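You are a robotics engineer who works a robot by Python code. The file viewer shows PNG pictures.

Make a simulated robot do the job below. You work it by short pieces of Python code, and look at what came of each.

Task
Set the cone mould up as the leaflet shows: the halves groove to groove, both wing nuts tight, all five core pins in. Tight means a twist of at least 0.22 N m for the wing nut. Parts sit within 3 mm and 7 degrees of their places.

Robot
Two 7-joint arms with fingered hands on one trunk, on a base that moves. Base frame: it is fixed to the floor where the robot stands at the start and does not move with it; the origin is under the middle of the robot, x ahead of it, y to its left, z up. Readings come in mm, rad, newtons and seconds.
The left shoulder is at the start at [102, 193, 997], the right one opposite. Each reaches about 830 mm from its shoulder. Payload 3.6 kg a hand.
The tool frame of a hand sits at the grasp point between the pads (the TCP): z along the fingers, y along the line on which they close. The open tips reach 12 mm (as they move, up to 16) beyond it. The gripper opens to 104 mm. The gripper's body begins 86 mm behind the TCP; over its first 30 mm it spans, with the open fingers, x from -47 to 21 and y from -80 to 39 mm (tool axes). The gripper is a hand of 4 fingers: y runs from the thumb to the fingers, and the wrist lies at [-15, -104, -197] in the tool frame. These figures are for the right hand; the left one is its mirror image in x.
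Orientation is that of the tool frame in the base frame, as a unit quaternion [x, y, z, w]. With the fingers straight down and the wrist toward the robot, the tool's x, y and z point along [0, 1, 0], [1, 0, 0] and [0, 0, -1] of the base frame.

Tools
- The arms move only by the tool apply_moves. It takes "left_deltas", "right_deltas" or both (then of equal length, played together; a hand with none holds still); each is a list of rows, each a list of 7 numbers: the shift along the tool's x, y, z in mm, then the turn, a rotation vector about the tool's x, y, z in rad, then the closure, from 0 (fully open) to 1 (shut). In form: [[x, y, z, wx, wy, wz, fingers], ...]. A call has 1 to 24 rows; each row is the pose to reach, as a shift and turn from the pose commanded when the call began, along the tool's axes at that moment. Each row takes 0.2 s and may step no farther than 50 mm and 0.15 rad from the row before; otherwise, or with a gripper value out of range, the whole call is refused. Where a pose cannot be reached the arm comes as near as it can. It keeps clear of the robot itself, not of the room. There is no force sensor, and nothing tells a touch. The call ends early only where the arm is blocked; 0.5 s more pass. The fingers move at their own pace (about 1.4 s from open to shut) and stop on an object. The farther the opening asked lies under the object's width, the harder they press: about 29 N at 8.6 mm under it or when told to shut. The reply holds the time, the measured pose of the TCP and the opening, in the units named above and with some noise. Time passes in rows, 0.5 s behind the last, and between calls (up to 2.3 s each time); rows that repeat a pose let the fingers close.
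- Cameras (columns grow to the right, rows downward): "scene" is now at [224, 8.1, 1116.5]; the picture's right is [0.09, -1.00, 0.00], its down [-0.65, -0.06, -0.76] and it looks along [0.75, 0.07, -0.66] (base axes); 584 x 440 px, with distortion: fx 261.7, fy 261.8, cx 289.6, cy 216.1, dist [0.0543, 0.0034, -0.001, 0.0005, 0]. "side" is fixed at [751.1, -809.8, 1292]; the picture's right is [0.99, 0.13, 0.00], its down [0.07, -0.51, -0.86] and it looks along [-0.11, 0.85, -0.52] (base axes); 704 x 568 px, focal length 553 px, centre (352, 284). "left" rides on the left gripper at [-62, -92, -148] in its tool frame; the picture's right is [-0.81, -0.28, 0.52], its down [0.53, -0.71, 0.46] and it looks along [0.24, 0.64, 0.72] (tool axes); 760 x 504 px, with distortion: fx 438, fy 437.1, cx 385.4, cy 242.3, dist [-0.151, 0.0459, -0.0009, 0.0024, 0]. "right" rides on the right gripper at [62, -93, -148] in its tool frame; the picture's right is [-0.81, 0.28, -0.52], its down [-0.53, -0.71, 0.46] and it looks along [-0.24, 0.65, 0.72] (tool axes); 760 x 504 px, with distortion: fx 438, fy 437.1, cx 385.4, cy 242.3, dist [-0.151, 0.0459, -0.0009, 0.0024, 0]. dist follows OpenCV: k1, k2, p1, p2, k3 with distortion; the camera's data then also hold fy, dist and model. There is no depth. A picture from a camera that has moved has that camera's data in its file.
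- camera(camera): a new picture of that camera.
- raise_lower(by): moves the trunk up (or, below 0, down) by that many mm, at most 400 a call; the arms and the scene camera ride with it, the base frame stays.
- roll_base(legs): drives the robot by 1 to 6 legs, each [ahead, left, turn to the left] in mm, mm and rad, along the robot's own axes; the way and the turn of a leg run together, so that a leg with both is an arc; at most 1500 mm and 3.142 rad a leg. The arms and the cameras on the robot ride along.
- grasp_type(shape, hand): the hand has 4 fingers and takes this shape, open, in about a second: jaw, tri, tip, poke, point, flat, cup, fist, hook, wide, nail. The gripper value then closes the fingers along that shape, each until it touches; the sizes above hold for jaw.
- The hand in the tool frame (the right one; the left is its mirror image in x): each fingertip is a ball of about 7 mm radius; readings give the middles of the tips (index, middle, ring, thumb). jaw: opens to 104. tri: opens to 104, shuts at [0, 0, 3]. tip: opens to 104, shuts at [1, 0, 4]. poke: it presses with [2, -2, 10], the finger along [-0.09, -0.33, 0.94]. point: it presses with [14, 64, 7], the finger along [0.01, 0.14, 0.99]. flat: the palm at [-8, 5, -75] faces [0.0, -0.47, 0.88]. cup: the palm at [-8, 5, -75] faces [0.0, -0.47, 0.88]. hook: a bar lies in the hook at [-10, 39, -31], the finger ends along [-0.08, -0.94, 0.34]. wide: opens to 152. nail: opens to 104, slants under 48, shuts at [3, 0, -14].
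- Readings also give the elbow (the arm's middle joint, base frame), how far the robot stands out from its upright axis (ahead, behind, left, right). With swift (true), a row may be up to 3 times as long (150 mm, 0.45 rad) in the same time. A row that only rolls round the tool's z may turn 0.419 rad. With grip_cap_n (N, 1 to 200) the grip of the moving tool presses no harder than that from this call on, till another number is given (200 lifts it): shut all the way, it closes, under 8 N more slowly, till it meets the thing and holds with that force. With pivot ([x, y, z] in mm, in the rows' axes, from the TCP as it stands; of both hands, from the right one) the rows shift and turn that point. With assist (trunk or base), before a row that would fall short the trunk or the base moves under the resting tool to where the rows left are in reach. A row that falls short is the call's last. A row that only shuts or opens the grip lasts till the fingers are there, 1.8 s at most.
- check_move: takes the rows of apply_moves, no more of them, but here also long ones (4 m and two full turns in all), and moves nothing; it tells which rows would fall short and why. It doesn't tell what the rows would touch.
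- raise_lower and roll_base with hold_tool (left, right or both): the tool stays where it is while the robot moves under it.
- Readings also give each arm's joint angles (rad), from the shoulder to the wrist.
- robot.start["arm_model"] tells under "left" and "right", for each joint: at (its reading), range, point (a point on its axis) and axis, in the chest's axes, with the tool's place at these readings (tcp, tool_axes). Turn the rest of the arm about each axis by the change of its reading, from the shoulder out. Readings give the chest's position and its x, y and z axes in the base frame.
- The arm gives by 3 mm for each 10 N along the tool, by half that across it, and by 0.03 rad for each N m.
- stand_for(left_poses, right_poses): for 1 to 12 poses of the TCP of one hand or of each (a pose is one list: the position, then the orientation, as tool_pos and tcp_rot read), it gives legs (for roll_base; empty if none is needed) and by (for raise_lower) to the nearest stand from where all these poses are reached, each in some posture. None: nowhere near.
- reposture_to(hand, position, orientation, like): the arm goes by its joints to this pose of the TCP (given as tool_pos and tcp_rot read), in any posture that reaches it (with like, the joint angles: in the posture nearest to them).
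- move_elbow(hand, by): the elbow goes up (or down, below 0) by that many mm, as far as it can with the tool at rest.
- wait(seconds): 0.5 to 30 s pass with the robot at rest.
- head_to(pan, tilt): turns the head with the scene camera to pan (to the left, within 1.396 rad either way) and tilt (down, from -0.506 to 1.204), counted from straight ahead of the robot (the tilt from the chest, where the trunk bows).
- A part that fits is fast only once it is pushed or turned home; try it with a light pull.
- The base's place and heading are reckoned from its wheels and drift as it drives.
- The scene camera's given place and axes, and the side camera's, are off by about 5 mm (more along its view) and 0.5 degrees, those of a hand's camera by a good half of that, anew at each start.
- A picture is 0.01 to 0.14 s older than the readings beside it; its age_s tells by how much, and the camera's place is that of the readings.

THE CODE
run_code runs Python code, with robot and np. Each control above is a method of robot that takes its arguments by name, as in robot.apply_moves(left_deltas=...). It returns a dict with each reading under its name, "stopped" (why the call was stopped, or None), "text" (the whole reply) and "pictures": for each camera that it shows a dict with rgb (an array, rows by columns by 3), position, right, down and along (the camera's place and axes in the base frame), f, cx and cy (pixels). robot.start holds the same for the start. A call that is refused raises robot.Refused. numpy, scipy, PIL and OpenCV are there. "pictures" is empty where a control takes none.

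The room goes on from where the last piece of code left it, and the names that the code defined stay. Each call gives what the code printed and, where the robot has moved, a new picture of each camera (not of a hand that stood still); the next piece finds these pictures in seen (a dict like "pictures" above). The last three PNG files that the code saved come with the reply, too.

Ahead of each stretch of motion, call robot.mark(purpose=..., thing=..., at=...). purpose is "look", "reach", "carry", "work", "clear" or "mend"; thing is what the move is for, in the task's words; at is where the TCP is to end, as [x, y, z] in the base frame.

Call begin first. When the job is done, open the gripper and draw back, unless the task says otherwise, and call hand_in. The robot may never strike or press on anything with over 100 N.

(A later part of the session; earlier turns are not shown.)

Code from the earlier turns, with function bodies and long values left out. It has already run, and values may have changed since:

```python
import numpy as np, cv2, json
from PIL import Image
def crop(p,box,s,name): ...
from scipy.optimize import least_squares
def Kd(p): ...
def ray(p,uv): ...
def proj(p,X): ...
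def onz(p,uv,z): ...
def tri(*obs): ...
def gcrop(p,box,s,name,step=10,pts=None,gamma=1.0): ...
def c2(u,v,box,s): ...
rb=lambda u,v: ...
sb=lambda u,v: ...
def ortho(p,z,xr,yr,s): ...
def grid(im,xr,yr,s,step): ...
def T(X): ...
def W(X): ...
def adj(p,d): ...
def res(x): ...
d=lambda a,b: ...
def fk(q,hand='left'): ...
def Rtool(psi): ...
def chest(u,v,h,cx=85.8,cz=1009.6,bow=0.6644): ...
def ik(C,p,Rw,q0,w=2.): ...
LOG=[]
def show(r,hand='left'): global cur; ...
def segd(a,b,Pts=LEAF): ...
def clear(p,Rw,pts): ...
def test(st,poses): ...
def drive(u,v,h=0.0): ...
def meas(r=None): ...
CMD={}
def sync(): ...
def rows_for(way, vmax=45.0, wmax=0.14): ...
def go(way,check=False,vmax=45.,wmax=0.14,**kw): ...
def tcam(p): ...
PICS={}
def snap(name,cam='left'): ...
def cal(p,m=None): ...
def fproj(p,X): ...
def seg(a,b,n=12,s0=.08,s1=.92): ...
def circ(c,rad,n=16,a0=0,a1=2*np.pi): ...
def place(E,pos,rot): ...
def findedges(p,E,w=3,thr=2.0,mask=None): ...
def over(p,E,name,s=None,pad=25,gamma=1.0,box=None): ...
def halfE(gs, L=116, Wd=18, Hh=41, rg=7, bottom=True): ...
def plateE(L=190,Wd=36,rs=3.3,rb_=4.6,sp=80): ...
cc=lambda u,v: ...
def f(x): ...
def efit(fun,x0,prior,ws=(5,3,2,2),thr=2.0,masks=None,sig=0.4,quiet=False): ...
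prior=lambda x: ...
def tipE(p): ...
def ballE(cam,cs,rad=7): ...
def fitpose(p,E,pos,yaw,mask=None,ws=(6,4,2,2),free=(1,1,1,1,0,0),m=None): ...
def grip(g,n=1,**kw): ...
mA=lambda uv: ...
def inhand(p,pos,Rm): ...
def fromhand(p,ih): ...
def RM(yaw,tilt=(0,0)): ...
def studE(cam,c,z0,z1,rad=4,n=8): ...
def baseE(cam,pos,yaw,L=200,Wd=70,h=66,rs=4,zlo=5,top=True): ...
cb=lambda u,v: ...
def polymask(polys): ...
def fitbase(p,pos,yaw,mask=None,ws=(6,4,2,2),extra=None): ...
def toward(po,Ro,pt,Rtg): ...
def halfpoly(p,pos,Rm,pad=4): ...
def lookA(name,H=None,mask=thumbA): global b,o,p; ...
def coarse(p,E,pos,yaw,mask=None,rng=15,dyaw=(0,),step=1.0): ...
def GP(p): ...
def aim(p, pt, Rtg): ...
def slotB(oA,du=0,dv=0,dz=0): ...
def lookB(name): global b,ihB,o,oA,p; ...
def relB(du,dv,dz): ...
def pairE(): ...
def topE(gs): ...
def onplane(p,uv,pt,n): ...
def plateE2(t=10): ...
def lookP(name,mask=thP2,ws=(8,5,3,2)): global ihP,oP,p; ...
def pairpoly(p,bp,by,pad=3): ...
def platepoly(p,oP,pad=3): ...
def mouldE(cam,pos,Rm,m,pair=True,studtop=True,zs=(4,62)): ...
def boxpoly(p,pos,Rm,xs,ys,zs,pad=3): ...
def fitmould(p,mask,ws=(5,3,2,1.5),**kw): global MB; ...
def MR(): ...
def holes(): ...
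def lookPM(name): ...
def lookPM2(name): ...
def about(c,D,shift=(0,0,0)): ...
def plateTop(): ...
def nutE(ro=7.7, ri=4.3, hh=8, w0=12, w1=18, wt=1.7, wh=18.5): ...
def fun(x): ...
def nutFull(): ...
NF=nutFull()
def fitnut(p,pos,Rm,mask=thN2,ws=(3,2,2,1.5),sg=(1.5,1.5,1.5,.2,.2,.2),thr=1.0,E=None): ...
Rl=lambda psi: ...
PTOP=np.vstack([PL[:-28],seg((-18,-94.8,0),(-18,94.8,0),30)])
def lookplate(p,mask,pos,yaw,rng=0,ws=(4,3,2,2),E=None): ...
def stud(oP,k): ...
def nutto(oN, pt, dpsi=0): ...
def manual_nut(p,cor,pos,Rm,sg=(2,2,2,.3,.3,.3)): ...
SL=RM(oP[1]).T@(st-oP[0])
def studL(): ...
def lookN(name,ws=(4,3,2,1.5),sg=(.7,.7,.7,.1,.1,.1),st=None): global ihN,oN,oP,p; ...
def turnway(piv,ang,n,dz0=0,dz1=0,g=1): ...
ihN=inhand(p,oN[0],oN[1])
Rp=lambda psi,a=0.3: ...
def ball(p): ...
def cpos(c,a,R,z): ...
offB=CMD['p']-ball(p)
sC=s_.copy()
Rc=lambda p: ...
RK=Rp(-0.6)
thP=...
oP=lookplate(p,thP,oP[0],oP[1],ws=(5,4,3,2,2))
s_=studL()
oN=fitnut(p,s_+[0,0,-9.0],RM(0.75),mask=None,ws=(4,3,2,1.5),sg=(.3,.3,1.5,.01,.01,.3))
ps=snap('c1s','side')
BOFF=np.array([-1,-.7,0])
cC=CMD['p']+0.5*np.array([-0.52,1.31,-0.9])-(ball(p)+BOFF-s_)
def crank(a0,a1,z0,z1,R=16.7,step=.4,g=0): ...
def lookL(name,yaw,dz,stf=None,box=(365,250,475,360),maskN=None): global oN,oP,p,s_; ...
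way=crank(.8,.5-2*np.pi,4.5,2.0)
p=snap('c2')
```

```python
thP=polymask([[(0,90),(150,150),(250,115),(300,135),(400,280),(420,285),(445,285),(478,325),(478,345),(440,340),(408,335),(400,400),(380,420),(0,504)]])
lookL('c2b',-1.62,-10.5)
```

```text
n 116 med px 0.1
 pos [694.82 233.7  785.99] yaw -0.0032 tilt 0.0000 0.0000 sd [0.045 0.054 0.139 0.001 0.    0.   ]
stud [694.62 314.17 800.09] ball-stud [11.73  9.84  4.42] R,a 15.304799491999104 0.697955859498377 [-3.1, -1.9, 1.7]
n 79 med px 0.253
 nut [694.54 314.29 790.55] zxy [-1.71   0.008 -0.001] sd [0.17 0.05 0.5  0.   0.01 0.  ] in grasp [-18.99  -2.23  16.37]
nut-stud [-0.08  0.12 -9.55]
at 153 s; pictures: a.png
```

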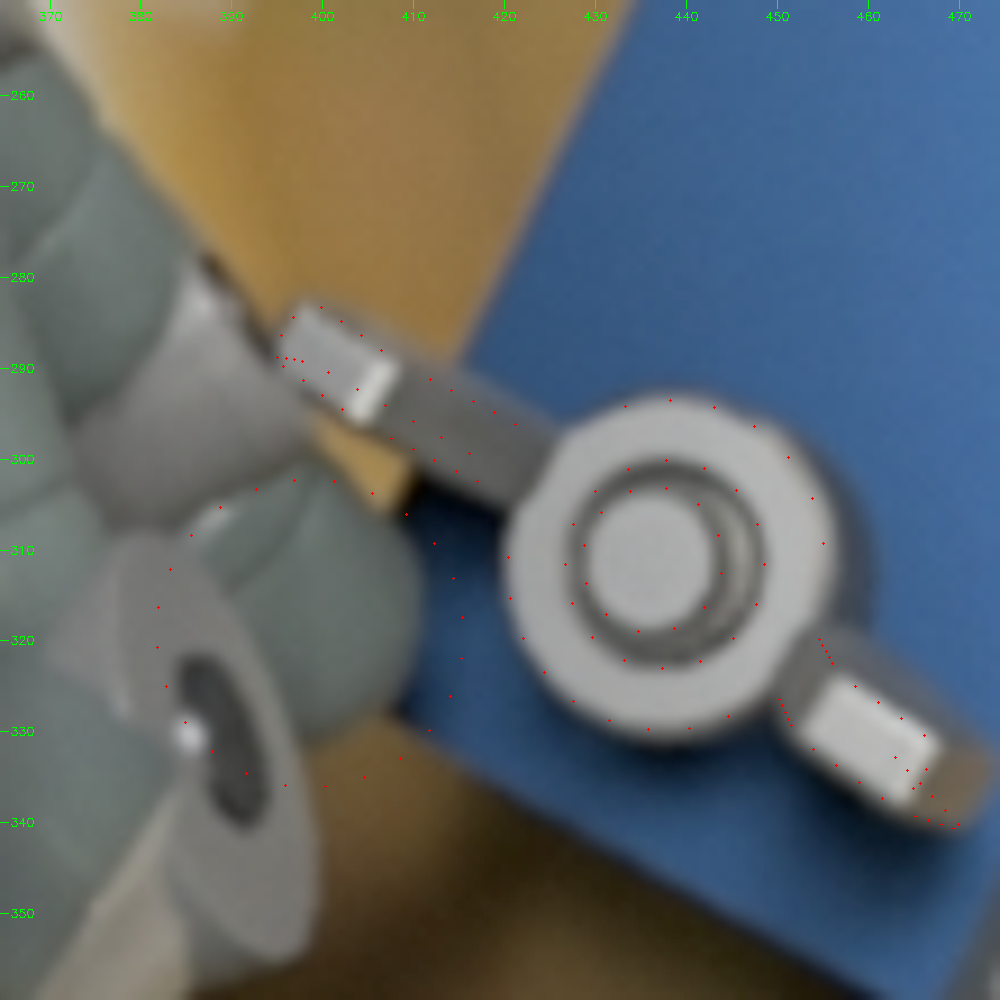

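```python
from scipy.ndimage import map_coordinates, gaussian_filter
def ringfit(p,c0,r0,sign,w=1.0,angs=None,z=None):
    # c0 3D centre guess; finds strongest radial gradient (sign=-1: bright inside) near r0 on the plane z=c0[2]; returns xy centre, r
    G=p['rgb'].astype(float).mean(2)
    c=np.array(c0,float);r=r0
    angs=np.linspace(0,2*np.pi,48,endpoint=False) if angs is None else angs
    for it in range(3):
        P=[]
        for a in angs:
            rs=np.linspace(r-w,r+w,41);X=c+np.c_[rs*np.cos(a),rs*np.sin(a),0*rs]
            uv=fproj(p,X);I=map_coordinates(G,[uv[:,1],uv[:,0]],order=3,prefilter=True) if False else map_coordinates(GS(p),[uv[:,1],uv[:,0]],order=3,prefilter=False)
            d=np.gradient(I)*sign;k=np.argmax(d)
            if 0<k<40: P.append(X[k,:2])
        P=np.array(P)
        s=least_squares(lambda x:np.hypot(*(P-x[:2]).T)-x[2],[*c[:2],r],loss='cauchy',f_scale=.08)
        c[:2]=s.x[:2];r=s.x[2];w=min(w,.7)
    return c,r,np.median(np.abs(s.fun)),len(P)
from scipy.ndimage import spline_filter
def GS(p):
    if 'gs' not in p: p['gs']=spline_filter(p['rgb'].astype(float).mean(2),3)
    return p['gs']
def nuth(p,s_,dz=-1.):
    a=ringfit(p,s_,2.95,-1,w=.9);c=a[0]
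    b=ringfit(p,c+[0,0,dz],4.7,1,w=.9);b0=b[0].copy()
    o=ringfit(p,b0,7.7,-1,w=.8)
    out=[]
    for q in (b,o):
        d=q[0]-p['position'];d/=-d[2]   # per mm down
        t=((c[:2]-q[0][:2])@d[:2])/(d[:2]@d[:2]);res=q[0][:2]+t*d[:2]-c[:2]
        out.append((round(14.1+dz-t-8,2),res.round(2),round(q[1],2),round(q[2],3),q[3]))
    print('stud',c.round(2),'r %.2f res %.3f'%a[1:3],'| nut bottom above plate: inner',out[0],'outer',out[1],'slope',np.hypot(*d[:2]).round(2))
    return c
nuth(PICS['c0'],np.array([694.19,312.98,800.8]))
nuth(PICS['c1b'],np.array([693.71,314.24,800.33]))
nuth(PICS['c1'],np.array([693.71,314.24,800.33]))
nuth(PICS['c2b'],s_,-2);nuth(PICS['c2'],s_,-2)
```

```text
stud [694.32 313.11 800.8 ] r 3.00 res 0.036 | nut bottom above plate: inner (np.float64(4.52), array([ 0.02, -0.06]), np.float64(4.78), np.float64(0.052), 48) outer (np.float64(5.05), array([-0.01,  0.02]), np.float64(7.59), np.float64(0.04), 48) slope 0.33
stud [693.87 314.46 800.33] r 3.03 res 0.034 | nut bottom above plate: inner (np.float64(4.85), array([ 0.01, -0.07]), np.float64(4.82), np.float64(0.052), 48) outer (np.float64(5.22), array([-0.  ,  0.01]), np.float64(7.52), np.float64(0.039), 43) slope 0.36
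stud [693.87 314.46 800.33] r 3.02 res 0.036 | nut bottom above plate: inner (np.float64(4.96), array([ 0.01, -0.05]), np.float64(4.85), np.float64(0.035), 48) outer (np.float64(5.22), array([-0.  ,  0.01]), np.float64(7.52), np.float64(0.039), 43) slope 0.36
stud [694.73 314.31 800.09] r 2.98 res 0.037 | nut bottom above plate: inner (np.float64(3.95), array([ 0.02, -0.07]), np.float64(4.85), np.float64(0.036), 48) outer (np.float64(4.23), array([ 0.01, -0.02]), np.float64(7.52), np.float64(0.07), 47) slope 0.33
stud [694.74 314.32 800.09] r 2.98 res 0.036 | nut bottom above plate: inner (np.float64(3.9), array([ 0.02, -0.08]), np.float64(4.84), np.float64(0.037), 48) outer (np.float64(4.23), array([ 0.01, -0.04]), np.float64(7.52), np.float64(0.078), 48) slope 0.33
at 153 s; pictures: none, as the robot has not moved
```

```python
BOFF=np.array([-.5,-.3,0])
def lookH(name,dz,stf=None,box=(365,250,485,360)):
    global p,oP,s_
    p=snap(name)
    oP=lookplate(p,thP,oP[0],oP[1],ws=(6,4,3,2,2))
    s_=(stf or studL)();c=nuth(p,s_+[.12,.15,0],dz);b=ball(p)+BOFF-c;print('ball-stud',b,'R,a',np.hypot(*b[:2]),np.arctan2(b[1],b[0]),p['tips'][0])
    gcrop(p,box,8,'a.png',gamma=.8)
way=crank(.5,.5-4*np.pi,2.0,-1.0,step=.53,R=17)
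print(len(way))
robot.mark(purpose='work',thing='left wing nut',at=list(W(way[-1][0])))
r=go(way)
lookH('c3',-4.3)
```

```text
24
t 158.6 stop None T [708.31 329.38 802.7 ] rpy [ 0.004  0.303 -0.602] open 0.2 elb [ 466.  537. 1103.] q [ 1.55  1.26 -1.35  1.69  1.31 -0.97  0.2 ] base [134.1  142.56] 0.006 chest [134.4, 178.3, 1167.3]
  meas-cmd [-1.54  1.48 -0.21] [ 0.0046  0.0001 -0.0034]
n 116 med px 0.117
 pos [693.77 232.52 786.4 ] yaw -0.0038 tilt 0.0000 0.0000 sd [0.045 0.054 0.139 0.001 0.    0.   ]
stud [693.67 313.11 800.5 ] r 2.95 res 0.038 | nut bottom above plate: inner (np.float64(2.34), array([ 0.01, -0.05]), np.float64(4.9), np.float64(0.047), 48) outer (np.float64(2.53), array([ 0.01, -0.02]), np.float64(7.51), np.float64(0.039), 45) slope 0.34
ball-stud [12.1   8.77  2.4 ] R,a 14.944280820566183 0.627485677433953 [-3.1, -1.9, 1.7]
at 159 s; pictures: scene, side, a.png
```

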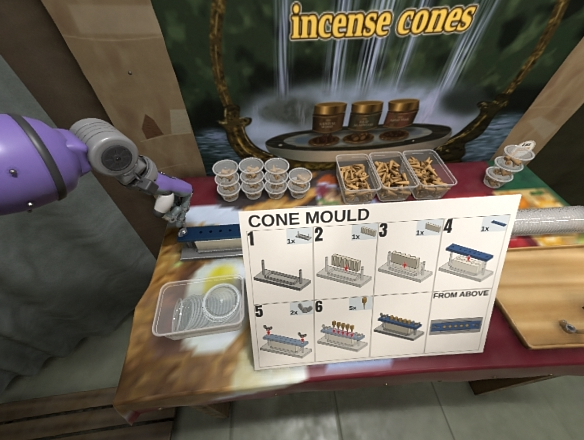

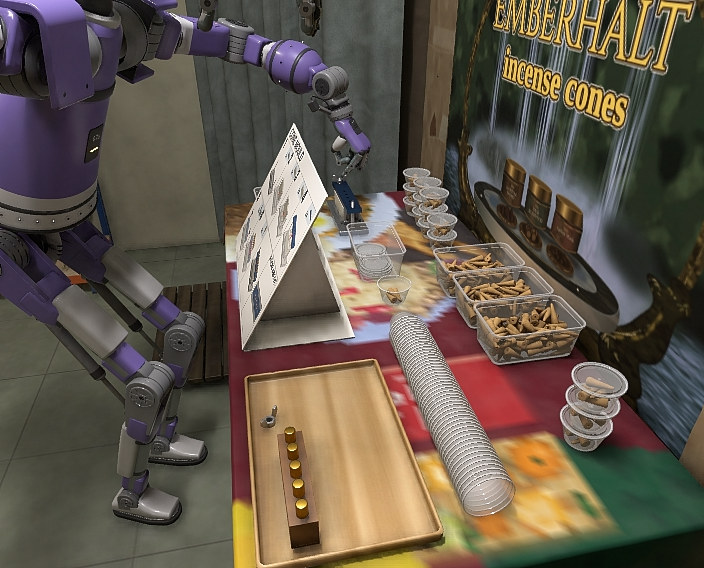

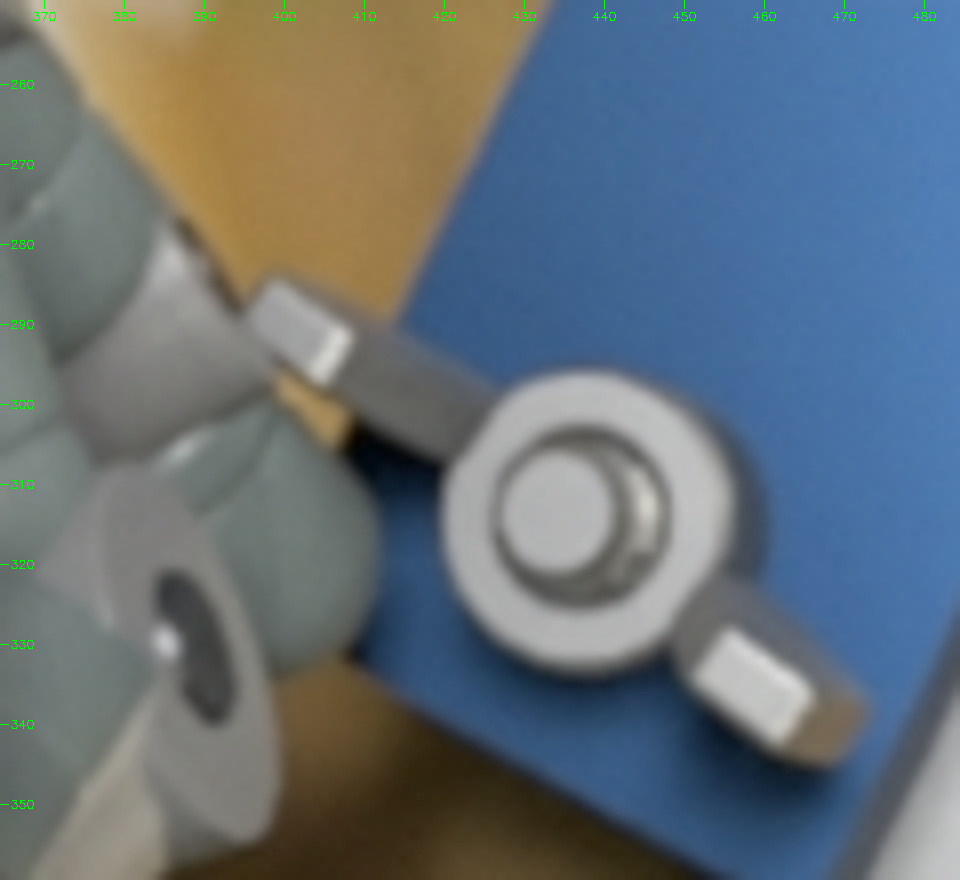

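```python
def chk(name,pos,dz,mask=thP):
    q=PICS[name];o=lookplate(q,mask,pos,-.004,ws=(6,4,3,2,2));s=o[0]+RM(o[1])@SL
    c=nuth(q,s+[.12,.15,0],dz);print(name,'stud-plate',(c-s).round(2))
    for rr,sg in ((4.8,1),(7.55,-1)):
        b=ringfit(q,s+[.12,.15,dz],rr,sg,w=.8);d=b[0]-q['position'];d/=-d[2]
        t=((s[:2]+[.12,.15]-b[0][:2])@d[:2])/(d[:2]@d[:2]);print('   vs plate',round(14.1+dz-t-8,2))
for n,dz in (('c1b',-1),('c2b',-2),('c3',-3.6)): chk(n,np.array([694.,233.3,786.3]),dz)
```

```text
n 112 med px 0.091
 pos [693.81 233.78 786.24] yaw -0.0043 tilt 0.0000 0.0000 sd [0.057 0.068 0.171 0.001 0.    0.   ]
stud [693.86 314.46 800.34] r 3.03 res 0.036 | nut bottom above plate: inner (np.float64(4.86), array([ 0.01, -0.07]), np.float64(4.83), np.float64(0.052), 48) outer (np.float64(5.21), array([-0.  ,  0.01]), np.float64(7.52), np.float64(0.037), 43) slope 0.36
c1b stud-plate [0.16 0.21 0.  ]
   vs plate 4.99
   vs plate 5.36
n 116 med px 0.1
 pos [694.82 233.7  785.99] yaw -0.0032 tilt 0.0000 0.0000 sd [0.045 0.054 0.139 0.001 0.    0.   ]
stud [694.73 314.31 800.09] r 2.98 res 0.039 | nut bottom above plate: inner (np.float64(3.95), array([ 0.01, -0.07]), np.float64(4.85), np.float64(0.036), 48) outer (np.float64(4.23), array([ 0.  , -0.02]), np.float64(7.52), np.float64(0.07), 47) slope 0.33
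c2b stud-plate [0.11 0.15 0.  ]
   vs plate 3.92
   vs plate 4.2
n 116 med px 0.117
 pos [693.77 232.52 786.4 ] yaw -0.0038 tilt 0.0000 0.0000 sd [0.045 0.054 0.139 0.001 0.    0.   ]
stud [693.67 313.11 800.5 ] r 2.95 res 0.038 | nut bottom above plate: inner (np.float64(2.37), array([ 0.01, -0.05]), np.float64(4.88), np.float64(0.053), 48) outer (np.float64(2.54), array([ 0.  , -0.02]), np.float64(7.48), np.float64(0.039), 45) slope 0.34
c3 stud-plate [0.05 0.13 0.  ]
   vs plate 2.13
   vs plate 2.32
at 159 s; pictures: none, as the robot has not moved
```

```python
q=PICS['c1b'];ballH=q['R'].T@(ball(q)+[-1,-.7,0]-q['position'])
ballP=lambda p:p['position']+p['R']@ballH
def lookH(name,dz,stf=None,box=(365,250,485,360),mask=None):
    global p,oP,s_
    p=snap(name)
    oP=lookplate(p,mask or thP,oP[0],oP[1],ws=(6,4,3,2,2))
    s_=(stf or studL)()+[.12,.15,0];c=nuth(p,s_,dz);b=ballP(p)-s_;print('ball-stud',b,'R,a',np.hypot(*b[:2]),np.arctan2(b[1],b[0]),p['tips'][0],'stud-plate',c-s_)
    for rr,sg in ((4.8,1),(7.55,-1)):
        b=ringfit(p,s_+[0,0,dz],rr,sg,w=.8);d=b[0]-p['position'];d/=-d[2]
        t=((s_[:2]-b[0][:2])@d[:2])/(d[:2]@d[:2]);print('   vs plate',round(14.1+dz-t-8,2))
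    gcrop(p,box,8,'a.png',gamma=.8)
way=crank(.5,.5-2*np.pi,-1.0,-2.0,step=.42,R=16.3)
print(len(way))
robot.mark(purpose='work',thing='left wing nut',at=list(W(way[-1][0])))
r=go(way)
lookH('c4',-5)
```

```text
15
t 162.5 stop None T [710.46 329.48 802.8 ] rpy [ 0.007  0.3   -0.602] open 0.2 elb [ 468.  538. 1103.] q [ 1.61  1.26 -1.41  1.69  1.32 -0.96  0.2 ] base [134.07 142.46] 0.006 chest [136.8, 179.9, 1165.4]
  meas-cmd [1.23 1.91 0.89] [ 0.0058 -0.0037 -0.0038]
n 57 med px 0.093
 pos [690.53 235.59 793.82] yaw -0.0168 tilt -0.0000 -0.0000 sd [0.072 0.11  0.245 0.001 0.    0.   ]
stud [691.3  315.76 807.92] r 3.29 res 0.175 | nut bottom above plate: inner (np.float64(0.82), array([-0.05,  0.18]), np.float64(4.82), np.float64(0.194), 22) outer (np.float64(0.55), array([-0.02,  0.08]), np.float64(7.81), np.float64(0.274), 29) slope 0.33
ball-stud [18.15  6.71 -9.04] R,a 19.346886470799628 0.3542345474182262 [-2.0, -0.4, 3.5] stud-plate [-0.25 -0.43  0.  ]
   vs plate 3.43
   vs plate -0.02
at 163 s; pictures: scene, side, a.png
```

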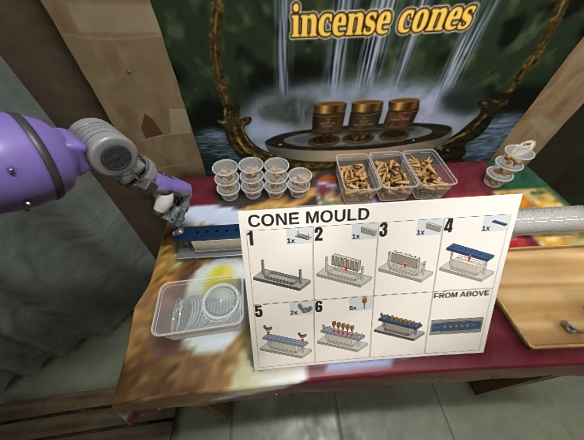

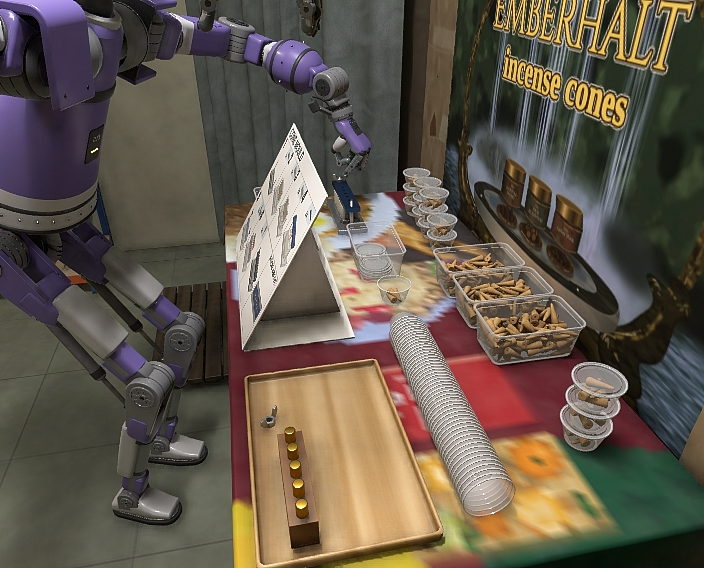

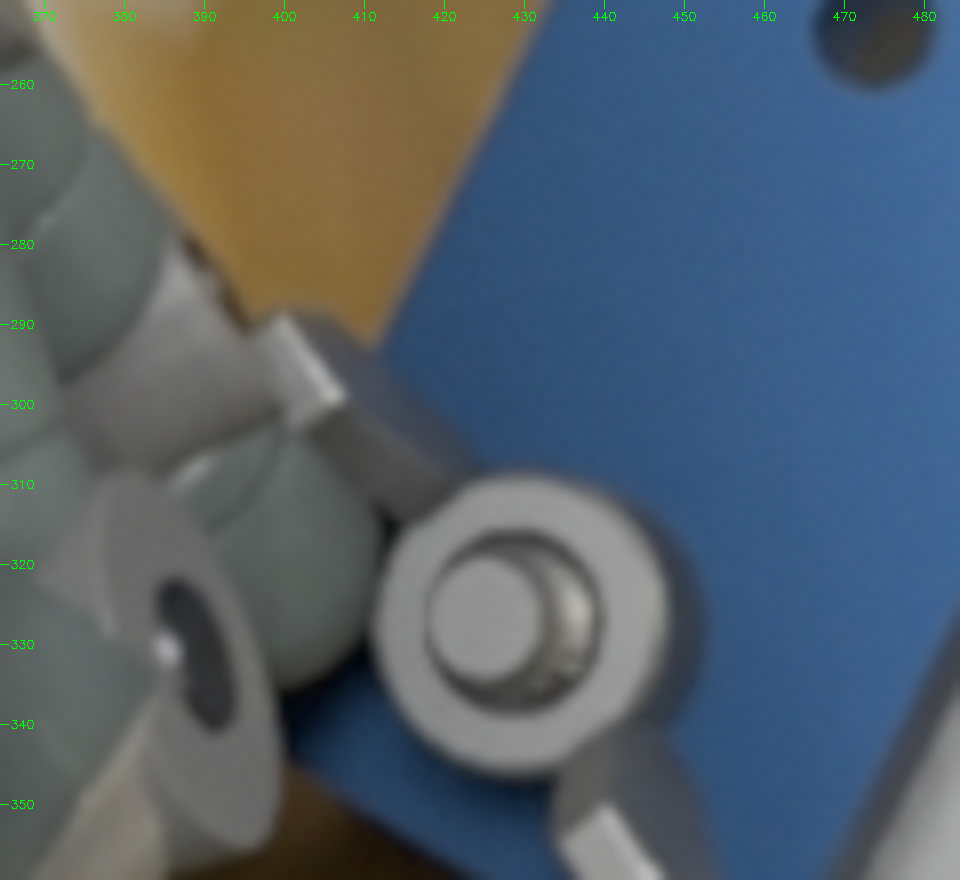

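```python
Image.fromarray(np.hstack([PICS['c3']['rgb'][:,340:],PICS['c4']['rgb'][:,340:]])).resize((1680,1008),Image.BICUBIC).save('a.png')
ps=snap('c4s','side')
Image.fromarray(np.hstack([PICS['c1s']['rgb'][140:250,300:400],ps['rgb'][140:250,300:400]])).resize((1600,880),Image.BICUBIC).save('b.png')
thP2=polymask([[(0,90),(150,150),(250,115),(300,135),(400,280),(420,285),(445,300),(460,325),(460,370),(430,370),(400,345),(400,400),(380,420),(0,504)]])
pos,yaw=coarse(p,PTOP,np.array([694.,236,786.3]),0,thP2,rng=10,dyaw=np.arange(-.1,.101,.02))
oP=lookplate(p,thP2,pos,yaw,ws=(6,4,3,2,2))
over(p,oP[3][0][1],'c.png',gamma=.8)
```

```text
coarse (np.float64(1663.0520855108425), np.float64(0.0), np.float64(4.0), np.float64(-0.01999999999999999))
n 113 med px 0.107
 pos [694.08 240.33 785.44] yaw -0.0164 tilt 0.0000 0.0000 sd [0.049 0.059 0.157 0.001 0.    0.   ]
at 163 s; pictures: a.png, b.png, c.png
```

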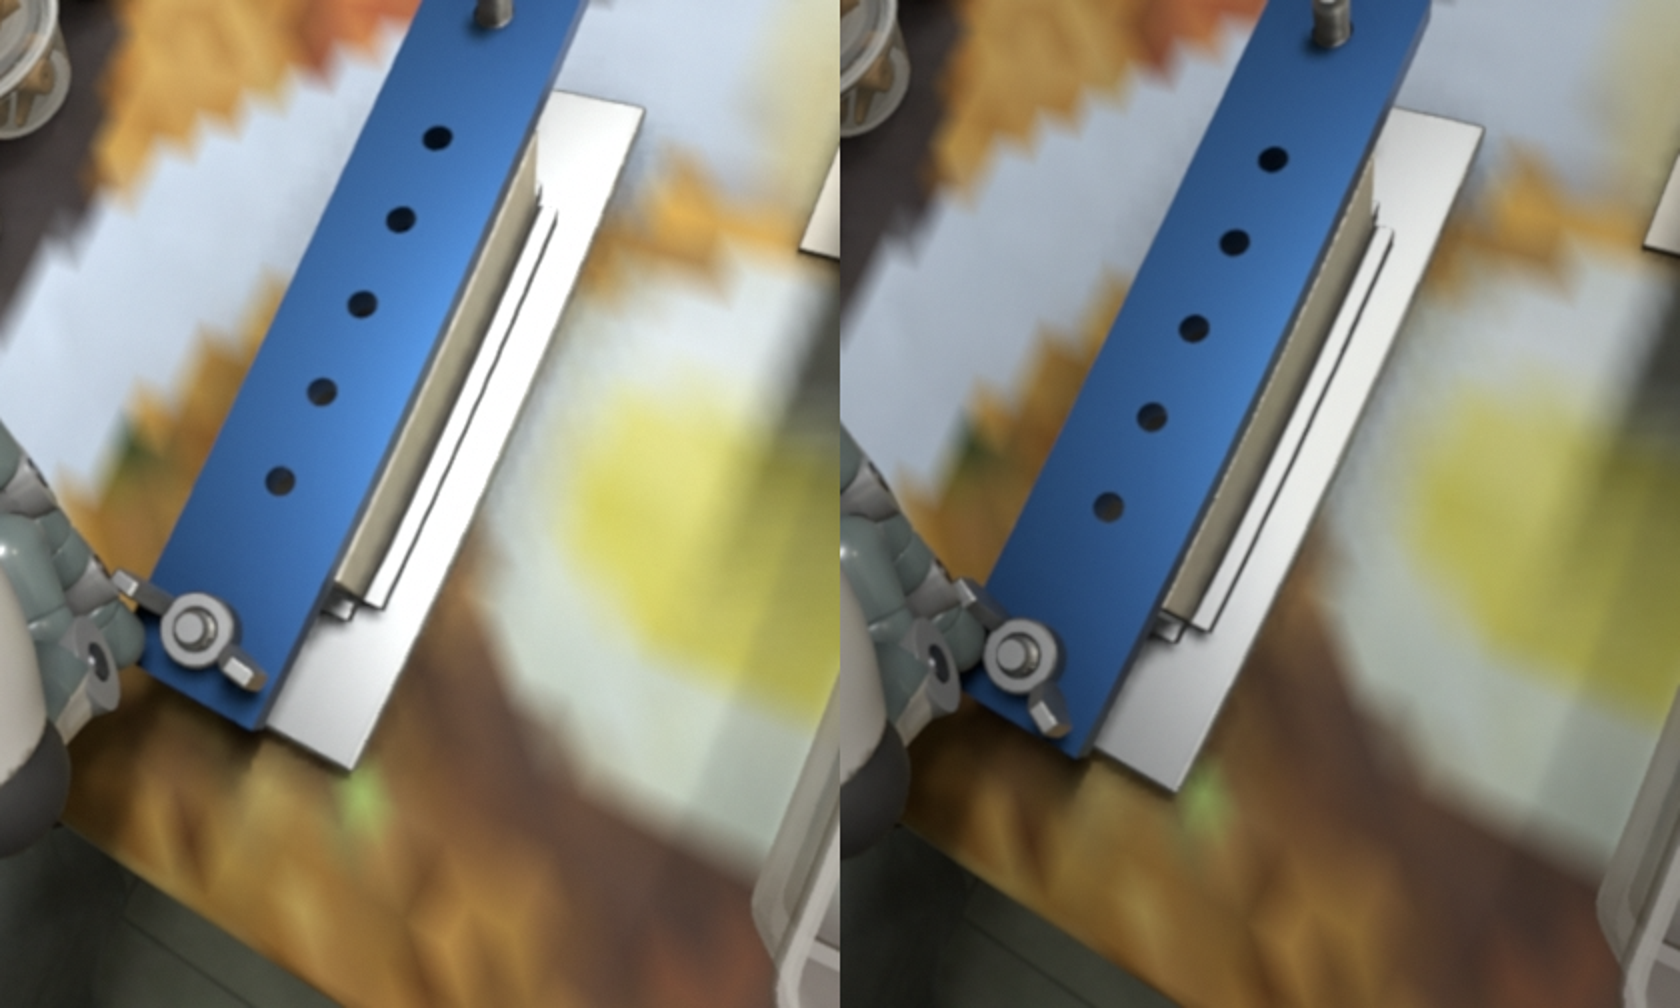

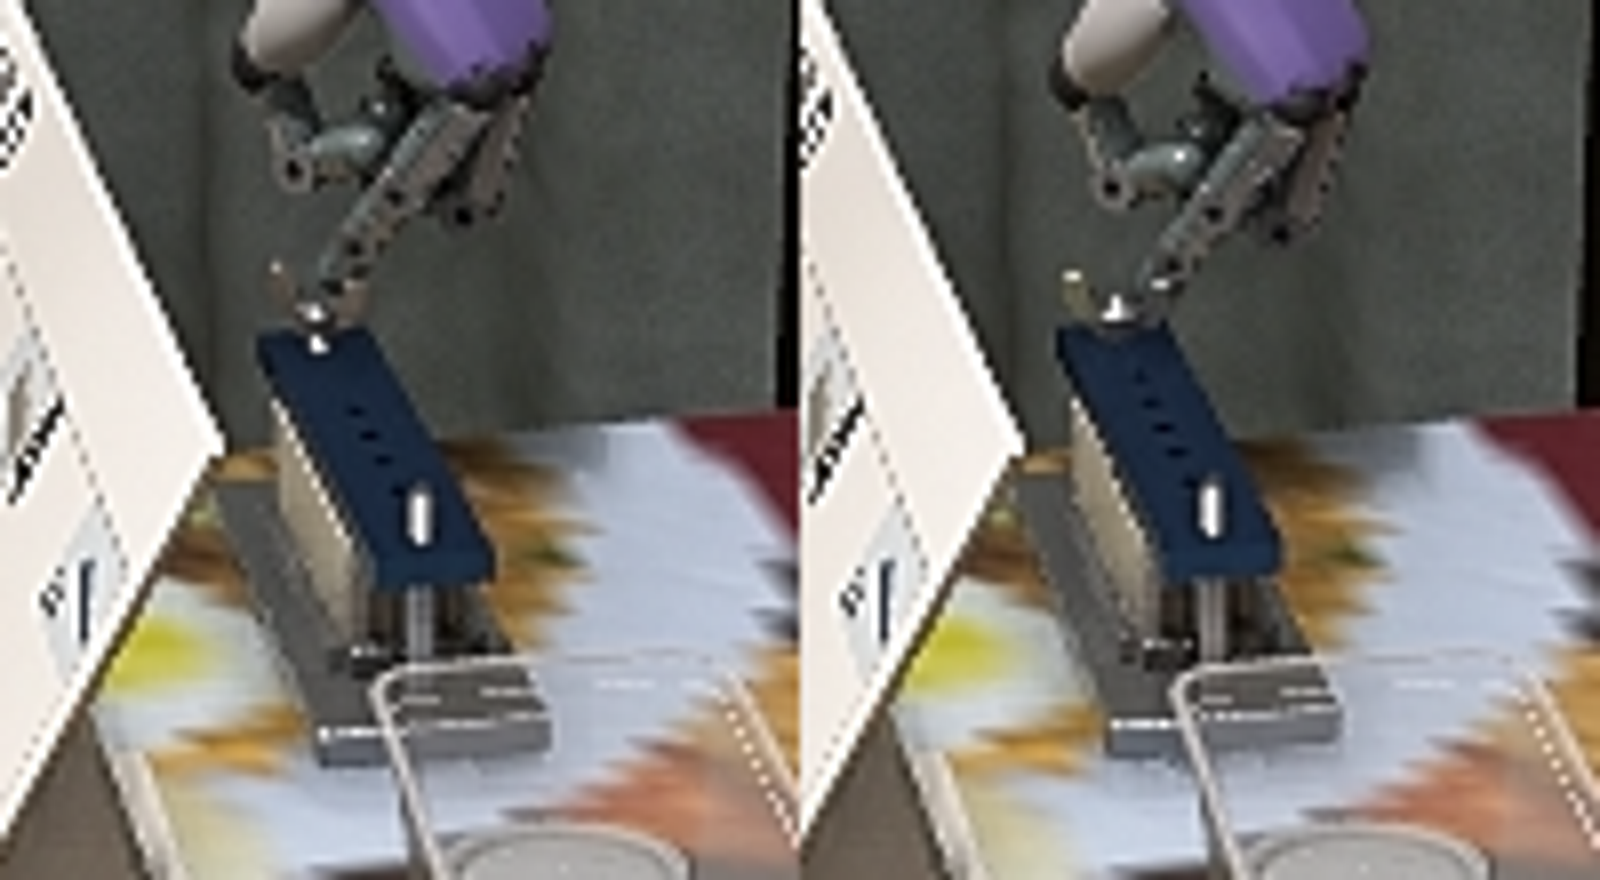

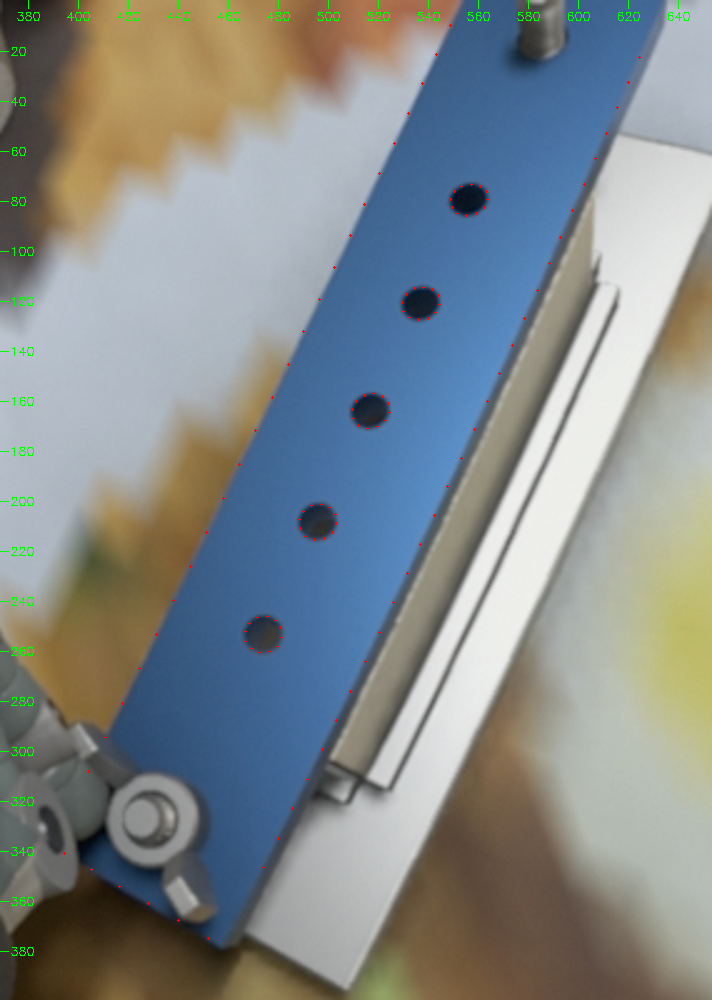

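```python
lookH('c4b',-5,mask=thP2,box=(370,270,490,380))
oN=fitnut(p,s_+[0,0,-13],RM(-1.98+np.pi),mask=None,ws=(5,4,3,2,1.5),sg=(.3,.3,1.5,.01,.01,.3));print(oN[0]-s_)
over(p,np.vstack([oN[2],circ(s_,3.,12),ballE(p,[ballP(p)])]),'b.png',gamma=.8,box=(370,270,490,380))
for L in LOG[-6:]: print(L['time'],L['chest position'],L['chest axes'][0],L['left_joint angles'],L['trunk travel left (down, up)'])
print(r['text'])
```

```text
n 113 med px 0.103
 pos [694.08 240.33 785.44] yaw -0.0164 tilt 0.0000 0.0000 sd [0.049 0.06  0.158 0.001 0.    0.   ]
stud [695.66 320.97 799.54] r 2.95 res 0.036 | nut bottom above plate: inner (np.float64(1.82), array([ 0.01, -0.04]), np.float64(4.93), np.float64(0.065), 48) outer (np.float64(1.92), array([-0.01,  0.02]), np.float64(7.56), np.float64(0.063), 41) slope 0.35
ball-stud [14.63  1.97 -0.66] R,a 14.762161809908127 0.13363260916248465 [-2.0, -0.4, 3.5] stud-plate [0.6  0.03 0.  ]
   vs plate 3.5
   vs plate 2.6
n 85 med px 0.31
 nut [695.33 320.93 787.32] zxy [1.081 0.009 0.014] sd [0.15 0.06 0.46 0.01 0.01 0.  ] in grasp [-12.91  -6.83  17.68]
[  0.26  -0.01 -12.23]
146.2 [137.3, 177.9, 1164.8] [0.8732, 0.002, -0.4874] [1.644, 1.312, -1.323, 1.81, 1.344, -1.089, 0.253] [-390.0, 146.0]
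147.8 [137.2, 177.9, 1164.8] [0.8732, 0.002, -0.4873] [1.644, 1.312, -1.323, 1.806, 1.346, -1.089, 0.248] [-390.0, 146.0]
149.1 [134.7, 178.1, 1167.1] [0.8748, 0.002, -0.4844] [1.581, 1.279, -1.379, 1.717, 1.311, -0.972, 0.209] [-390.0, 146.0]
152.9 [134.5, 178.3, 1167.1] [0.8749, 0.002, -0.4843] [1.555, 1.264, -1.347, 1.691, 1.309, -0.981, 0.197] [-390.0, 146.0]
158.6 [134.4, 178.3, 1167.3] [0.8751, 0.002, -0.484] [1.555, 1.26, -1.354, 1.691, 1.306, -0.974, 0.199] [-390.0, 146.0]
162.5 [136.8, 179.9, 1165.4] [0.8738, 0.0018, -0.4862] [1.606, 1.262, -1.412, 1.689, 1.316, -0.96, 0.202] [-390.0, 146.0]
time: 162.5
left_tool_pos: [562.1, 545.3, 802.8]
left_tcp_rot: [0.786, 0.6, -0.088, -0.121]
left_opening: 0.2
left_shape: poke
left_fingertips: [[-2.0, -0.4, 3.5], [9.1, -4.5, -46.9], [25.6, -7.6, -56.0], [-6.2, -2.9, -42.0]]
left_joint angles: [1.606, 1.262, -1.412, 1.689, 1.316, -0.96, 0.202]
left_elbow: [264.0, 662.2, 1102.8]
right_tool_pos: [569.6, -172.2, 1229.1]
right_tcp_rot: [0.706, 0.708, 0.0, 0.0]
right_opening: 103.3
right_shape: jaw
right_fingertips: [[5.7, 57.1, 2.8], [-11.2, 59.1, 4.0], [-27.9, 58.8, -1.3], [-0.3, -59.8, 1.4]]
right_joint angles: [0.374, 2.142, 0.546, 1.665, 1.957, -1.239, 0.387]
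right_elbow: [206.4, -267.3, 1332.5]
left joints allow a turn about the tool's z of: [1.745, -2.967]
trunk travel left (down, up): [-390.0, 146.0]
robot x, y, heading: [79.6, 178.7, 0.006]
stands out: [565.0, 261.0, 545.0, 522.0]
chest position: [136.8, 179.9, 1165.4]
chest axes: [[0.8738, 0.0018, -0.4862], [-0.0021, 1.0, -0.0001], [0.4862, 0.0011, 0.8738]]
head pan, tilt: [0.25, 0.852]
at 163 s; pictures: a.png, b.png
```

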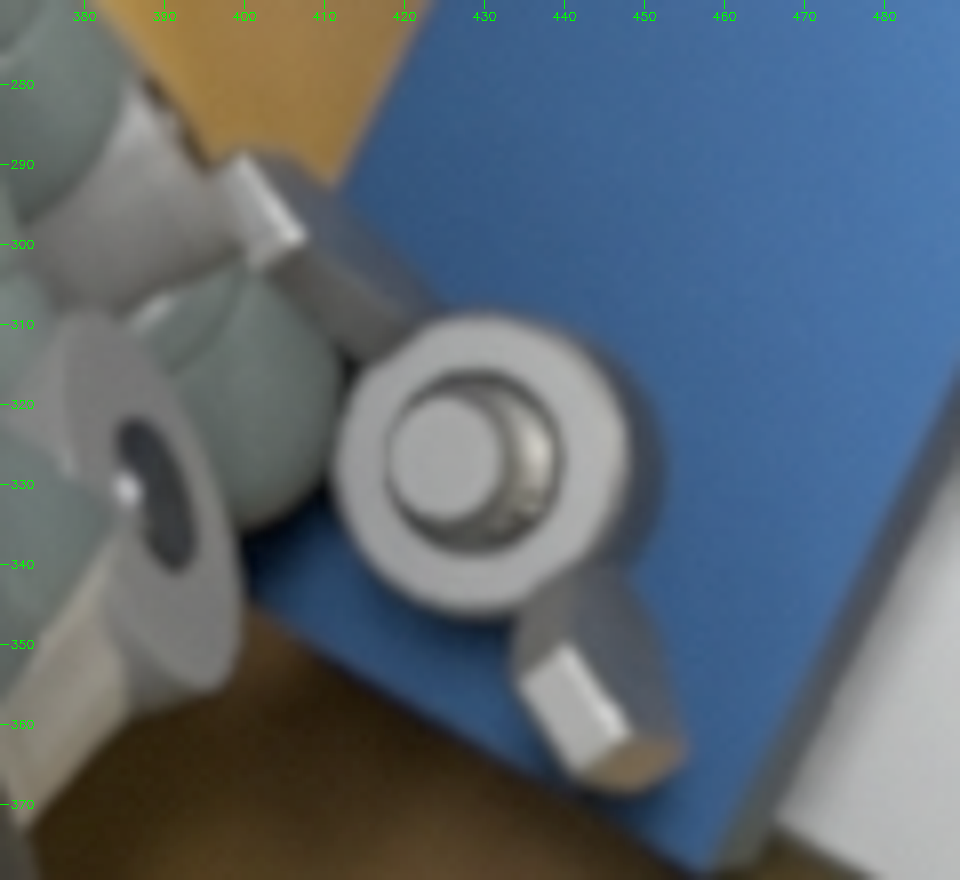

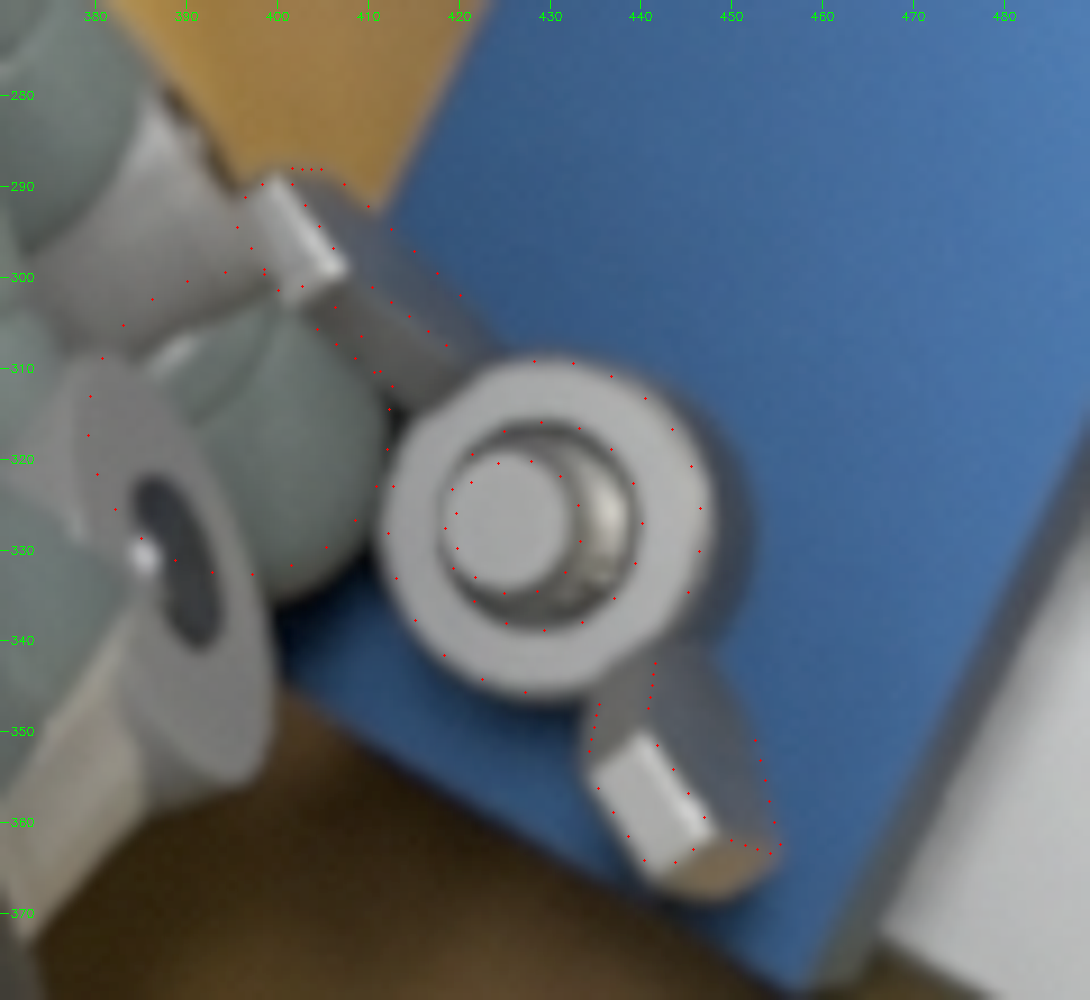

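```python
print(list(PICS.keys()))
ks=[k for k in PICS if k.startswith('n')]
ims=[]
for k in ks:
    q=PICS[k]
    if q['rgb'].shape[1]!=760: continue
    im=np.array(Image.fromarray(q['rgb']).crop((325,235,465,375)).resize((350,350),Image.BICUBIC)).copy()
    im=(255*(im/255.)**.8).astype(np.uint8);cv2.putText(im,k,(5,20),0,.7,(0,255,0),2);ims.append(im)
while len(ims)%5: ims.append(np.zeros_like(ims[0]))
Image.fromarray(np.vstack([np.hstack(ims[i:i+5]) for i in range(0,len(ims),5)])).save('a.png')
```

```text
['t0', 't1', 't2', 't3', 's3', 'c3', 't4', 't5', 'm0', 'mc0', 'm1', 'mc1', 'm2', 'm3', 'm4', 'u0', 'u1', 'u2', 'su2', 'u3', 'u4', 'u5', 'm5', 'm6', 'm7', 'm8', 'm9', 'sm9', 'ss9', 'm10', 'm11', 'ss11', 'm12', 'v1', 'v2', 'v3', 'v4', 'v5', 'v6', 'v7', 'v8', 'sv8', 'v9', 'm13', 'm14', 'm15', 'm16', 'm17', 'm18', 'm19', 'm20', 'm21', 'm22', 'n0', 'n1', 'sn1', 'n2', 'sn2', 'n3', 'n4', 'sn4', 'n5', 'sn5', 'n6', 'n7', 'n8', 'sn8', 'n9', 'n10', 'n11', 'n12', 'n13', 'n14', 'n15', 'sn15', 'c0', 'c0s', 'c0h', 'c1', 'c1b', 'c1s', 'c2', 'c2b', 'c4', 'c4s', 'c4b']
at 163 s; pictures: a.png
```

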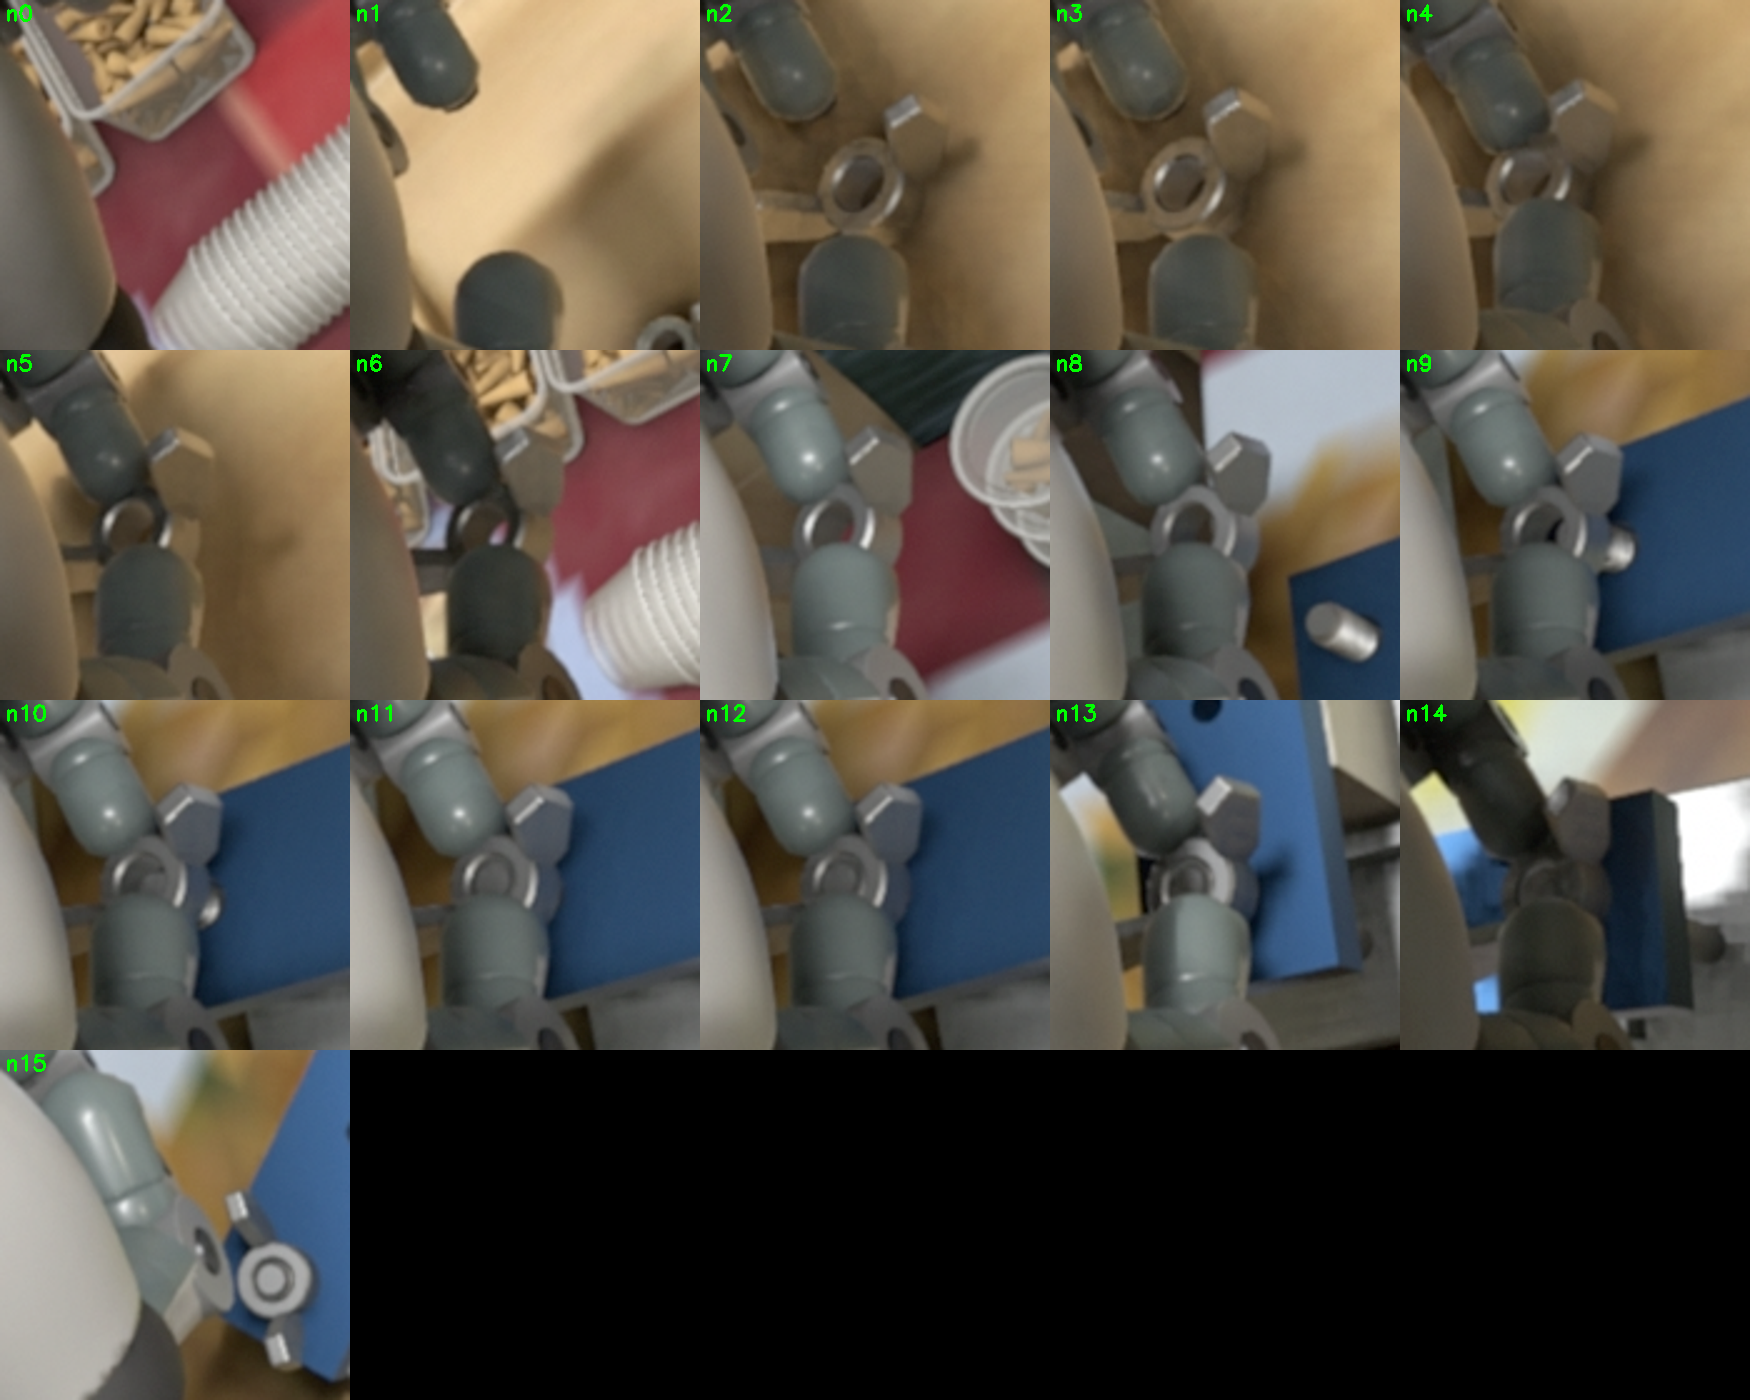

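```python
def stack(names,out):
    ims=[np.array(Image.open(n)) for n in names];h=min(i.shape[0] for i in ims);Image.fromarray(np.hstack([i[:h] for i in ims])).save(out)
q=PICS['n10'];pos,Rm=fromhand(q,ihN);o=fitnut(q,pos,Rm,ws=(4,3,2,1.5),sg=(.7,.7,.7,.1,.1,.1))
E=np.vstack([o[2],place(circ(np.array([0,0,0.]),7.8,36),o[0],o[1])])
over(q,E,'x1.png',box=(355,260,425,340),s=12,gamma=.7)
q=PICS['n8'];o=fitnut(q,*fromhand(q,ihN),ws=(4,3,2,1.5),sg=(.7,.7,.7,.1,.1,.1))
E=np.vstack([o[2],place(circ(np.array([0,0,0.]),7.8,36),o[0],o[1])])
over(q,E,'x2.png',box=(355,260,425,340),s=12,gamma=.7)
stack(['x1.png','x2.png'],'a.png')
gcrop(PICS['n8'],(415,325,470,380),16,'b.png',gamma=.9)
ps=PICS['c4s'];gcrop(ps,(325,165,355,195),24,'x1.png',gamma=.7);gcrop(PICS['c1s'],(325,165,355,195),24,'x2.png',gamma=.7);stack(['x2.png','x1.png'],'c.png')
```

```text
n 48 med px 0.273
 nut [697.12 315.21 796.11] zxy [ 0.407 -0.018 -0.039] sd [0.2  0.26 0.49 0.01 0.01 0.01] in grasp [-4.51 -0.09 -2.94]
n 50 med px 0.482
 nut [698.51 315.55 834.16] zxy [ 0.497  0.133 -0.159] sd [0.28 0.28 0.43 0.01 0.01 0.01] in grasp [-3.78 -0.53 -2.52]
at 163 s; pictures: x1.png, x2.png, c.png
```

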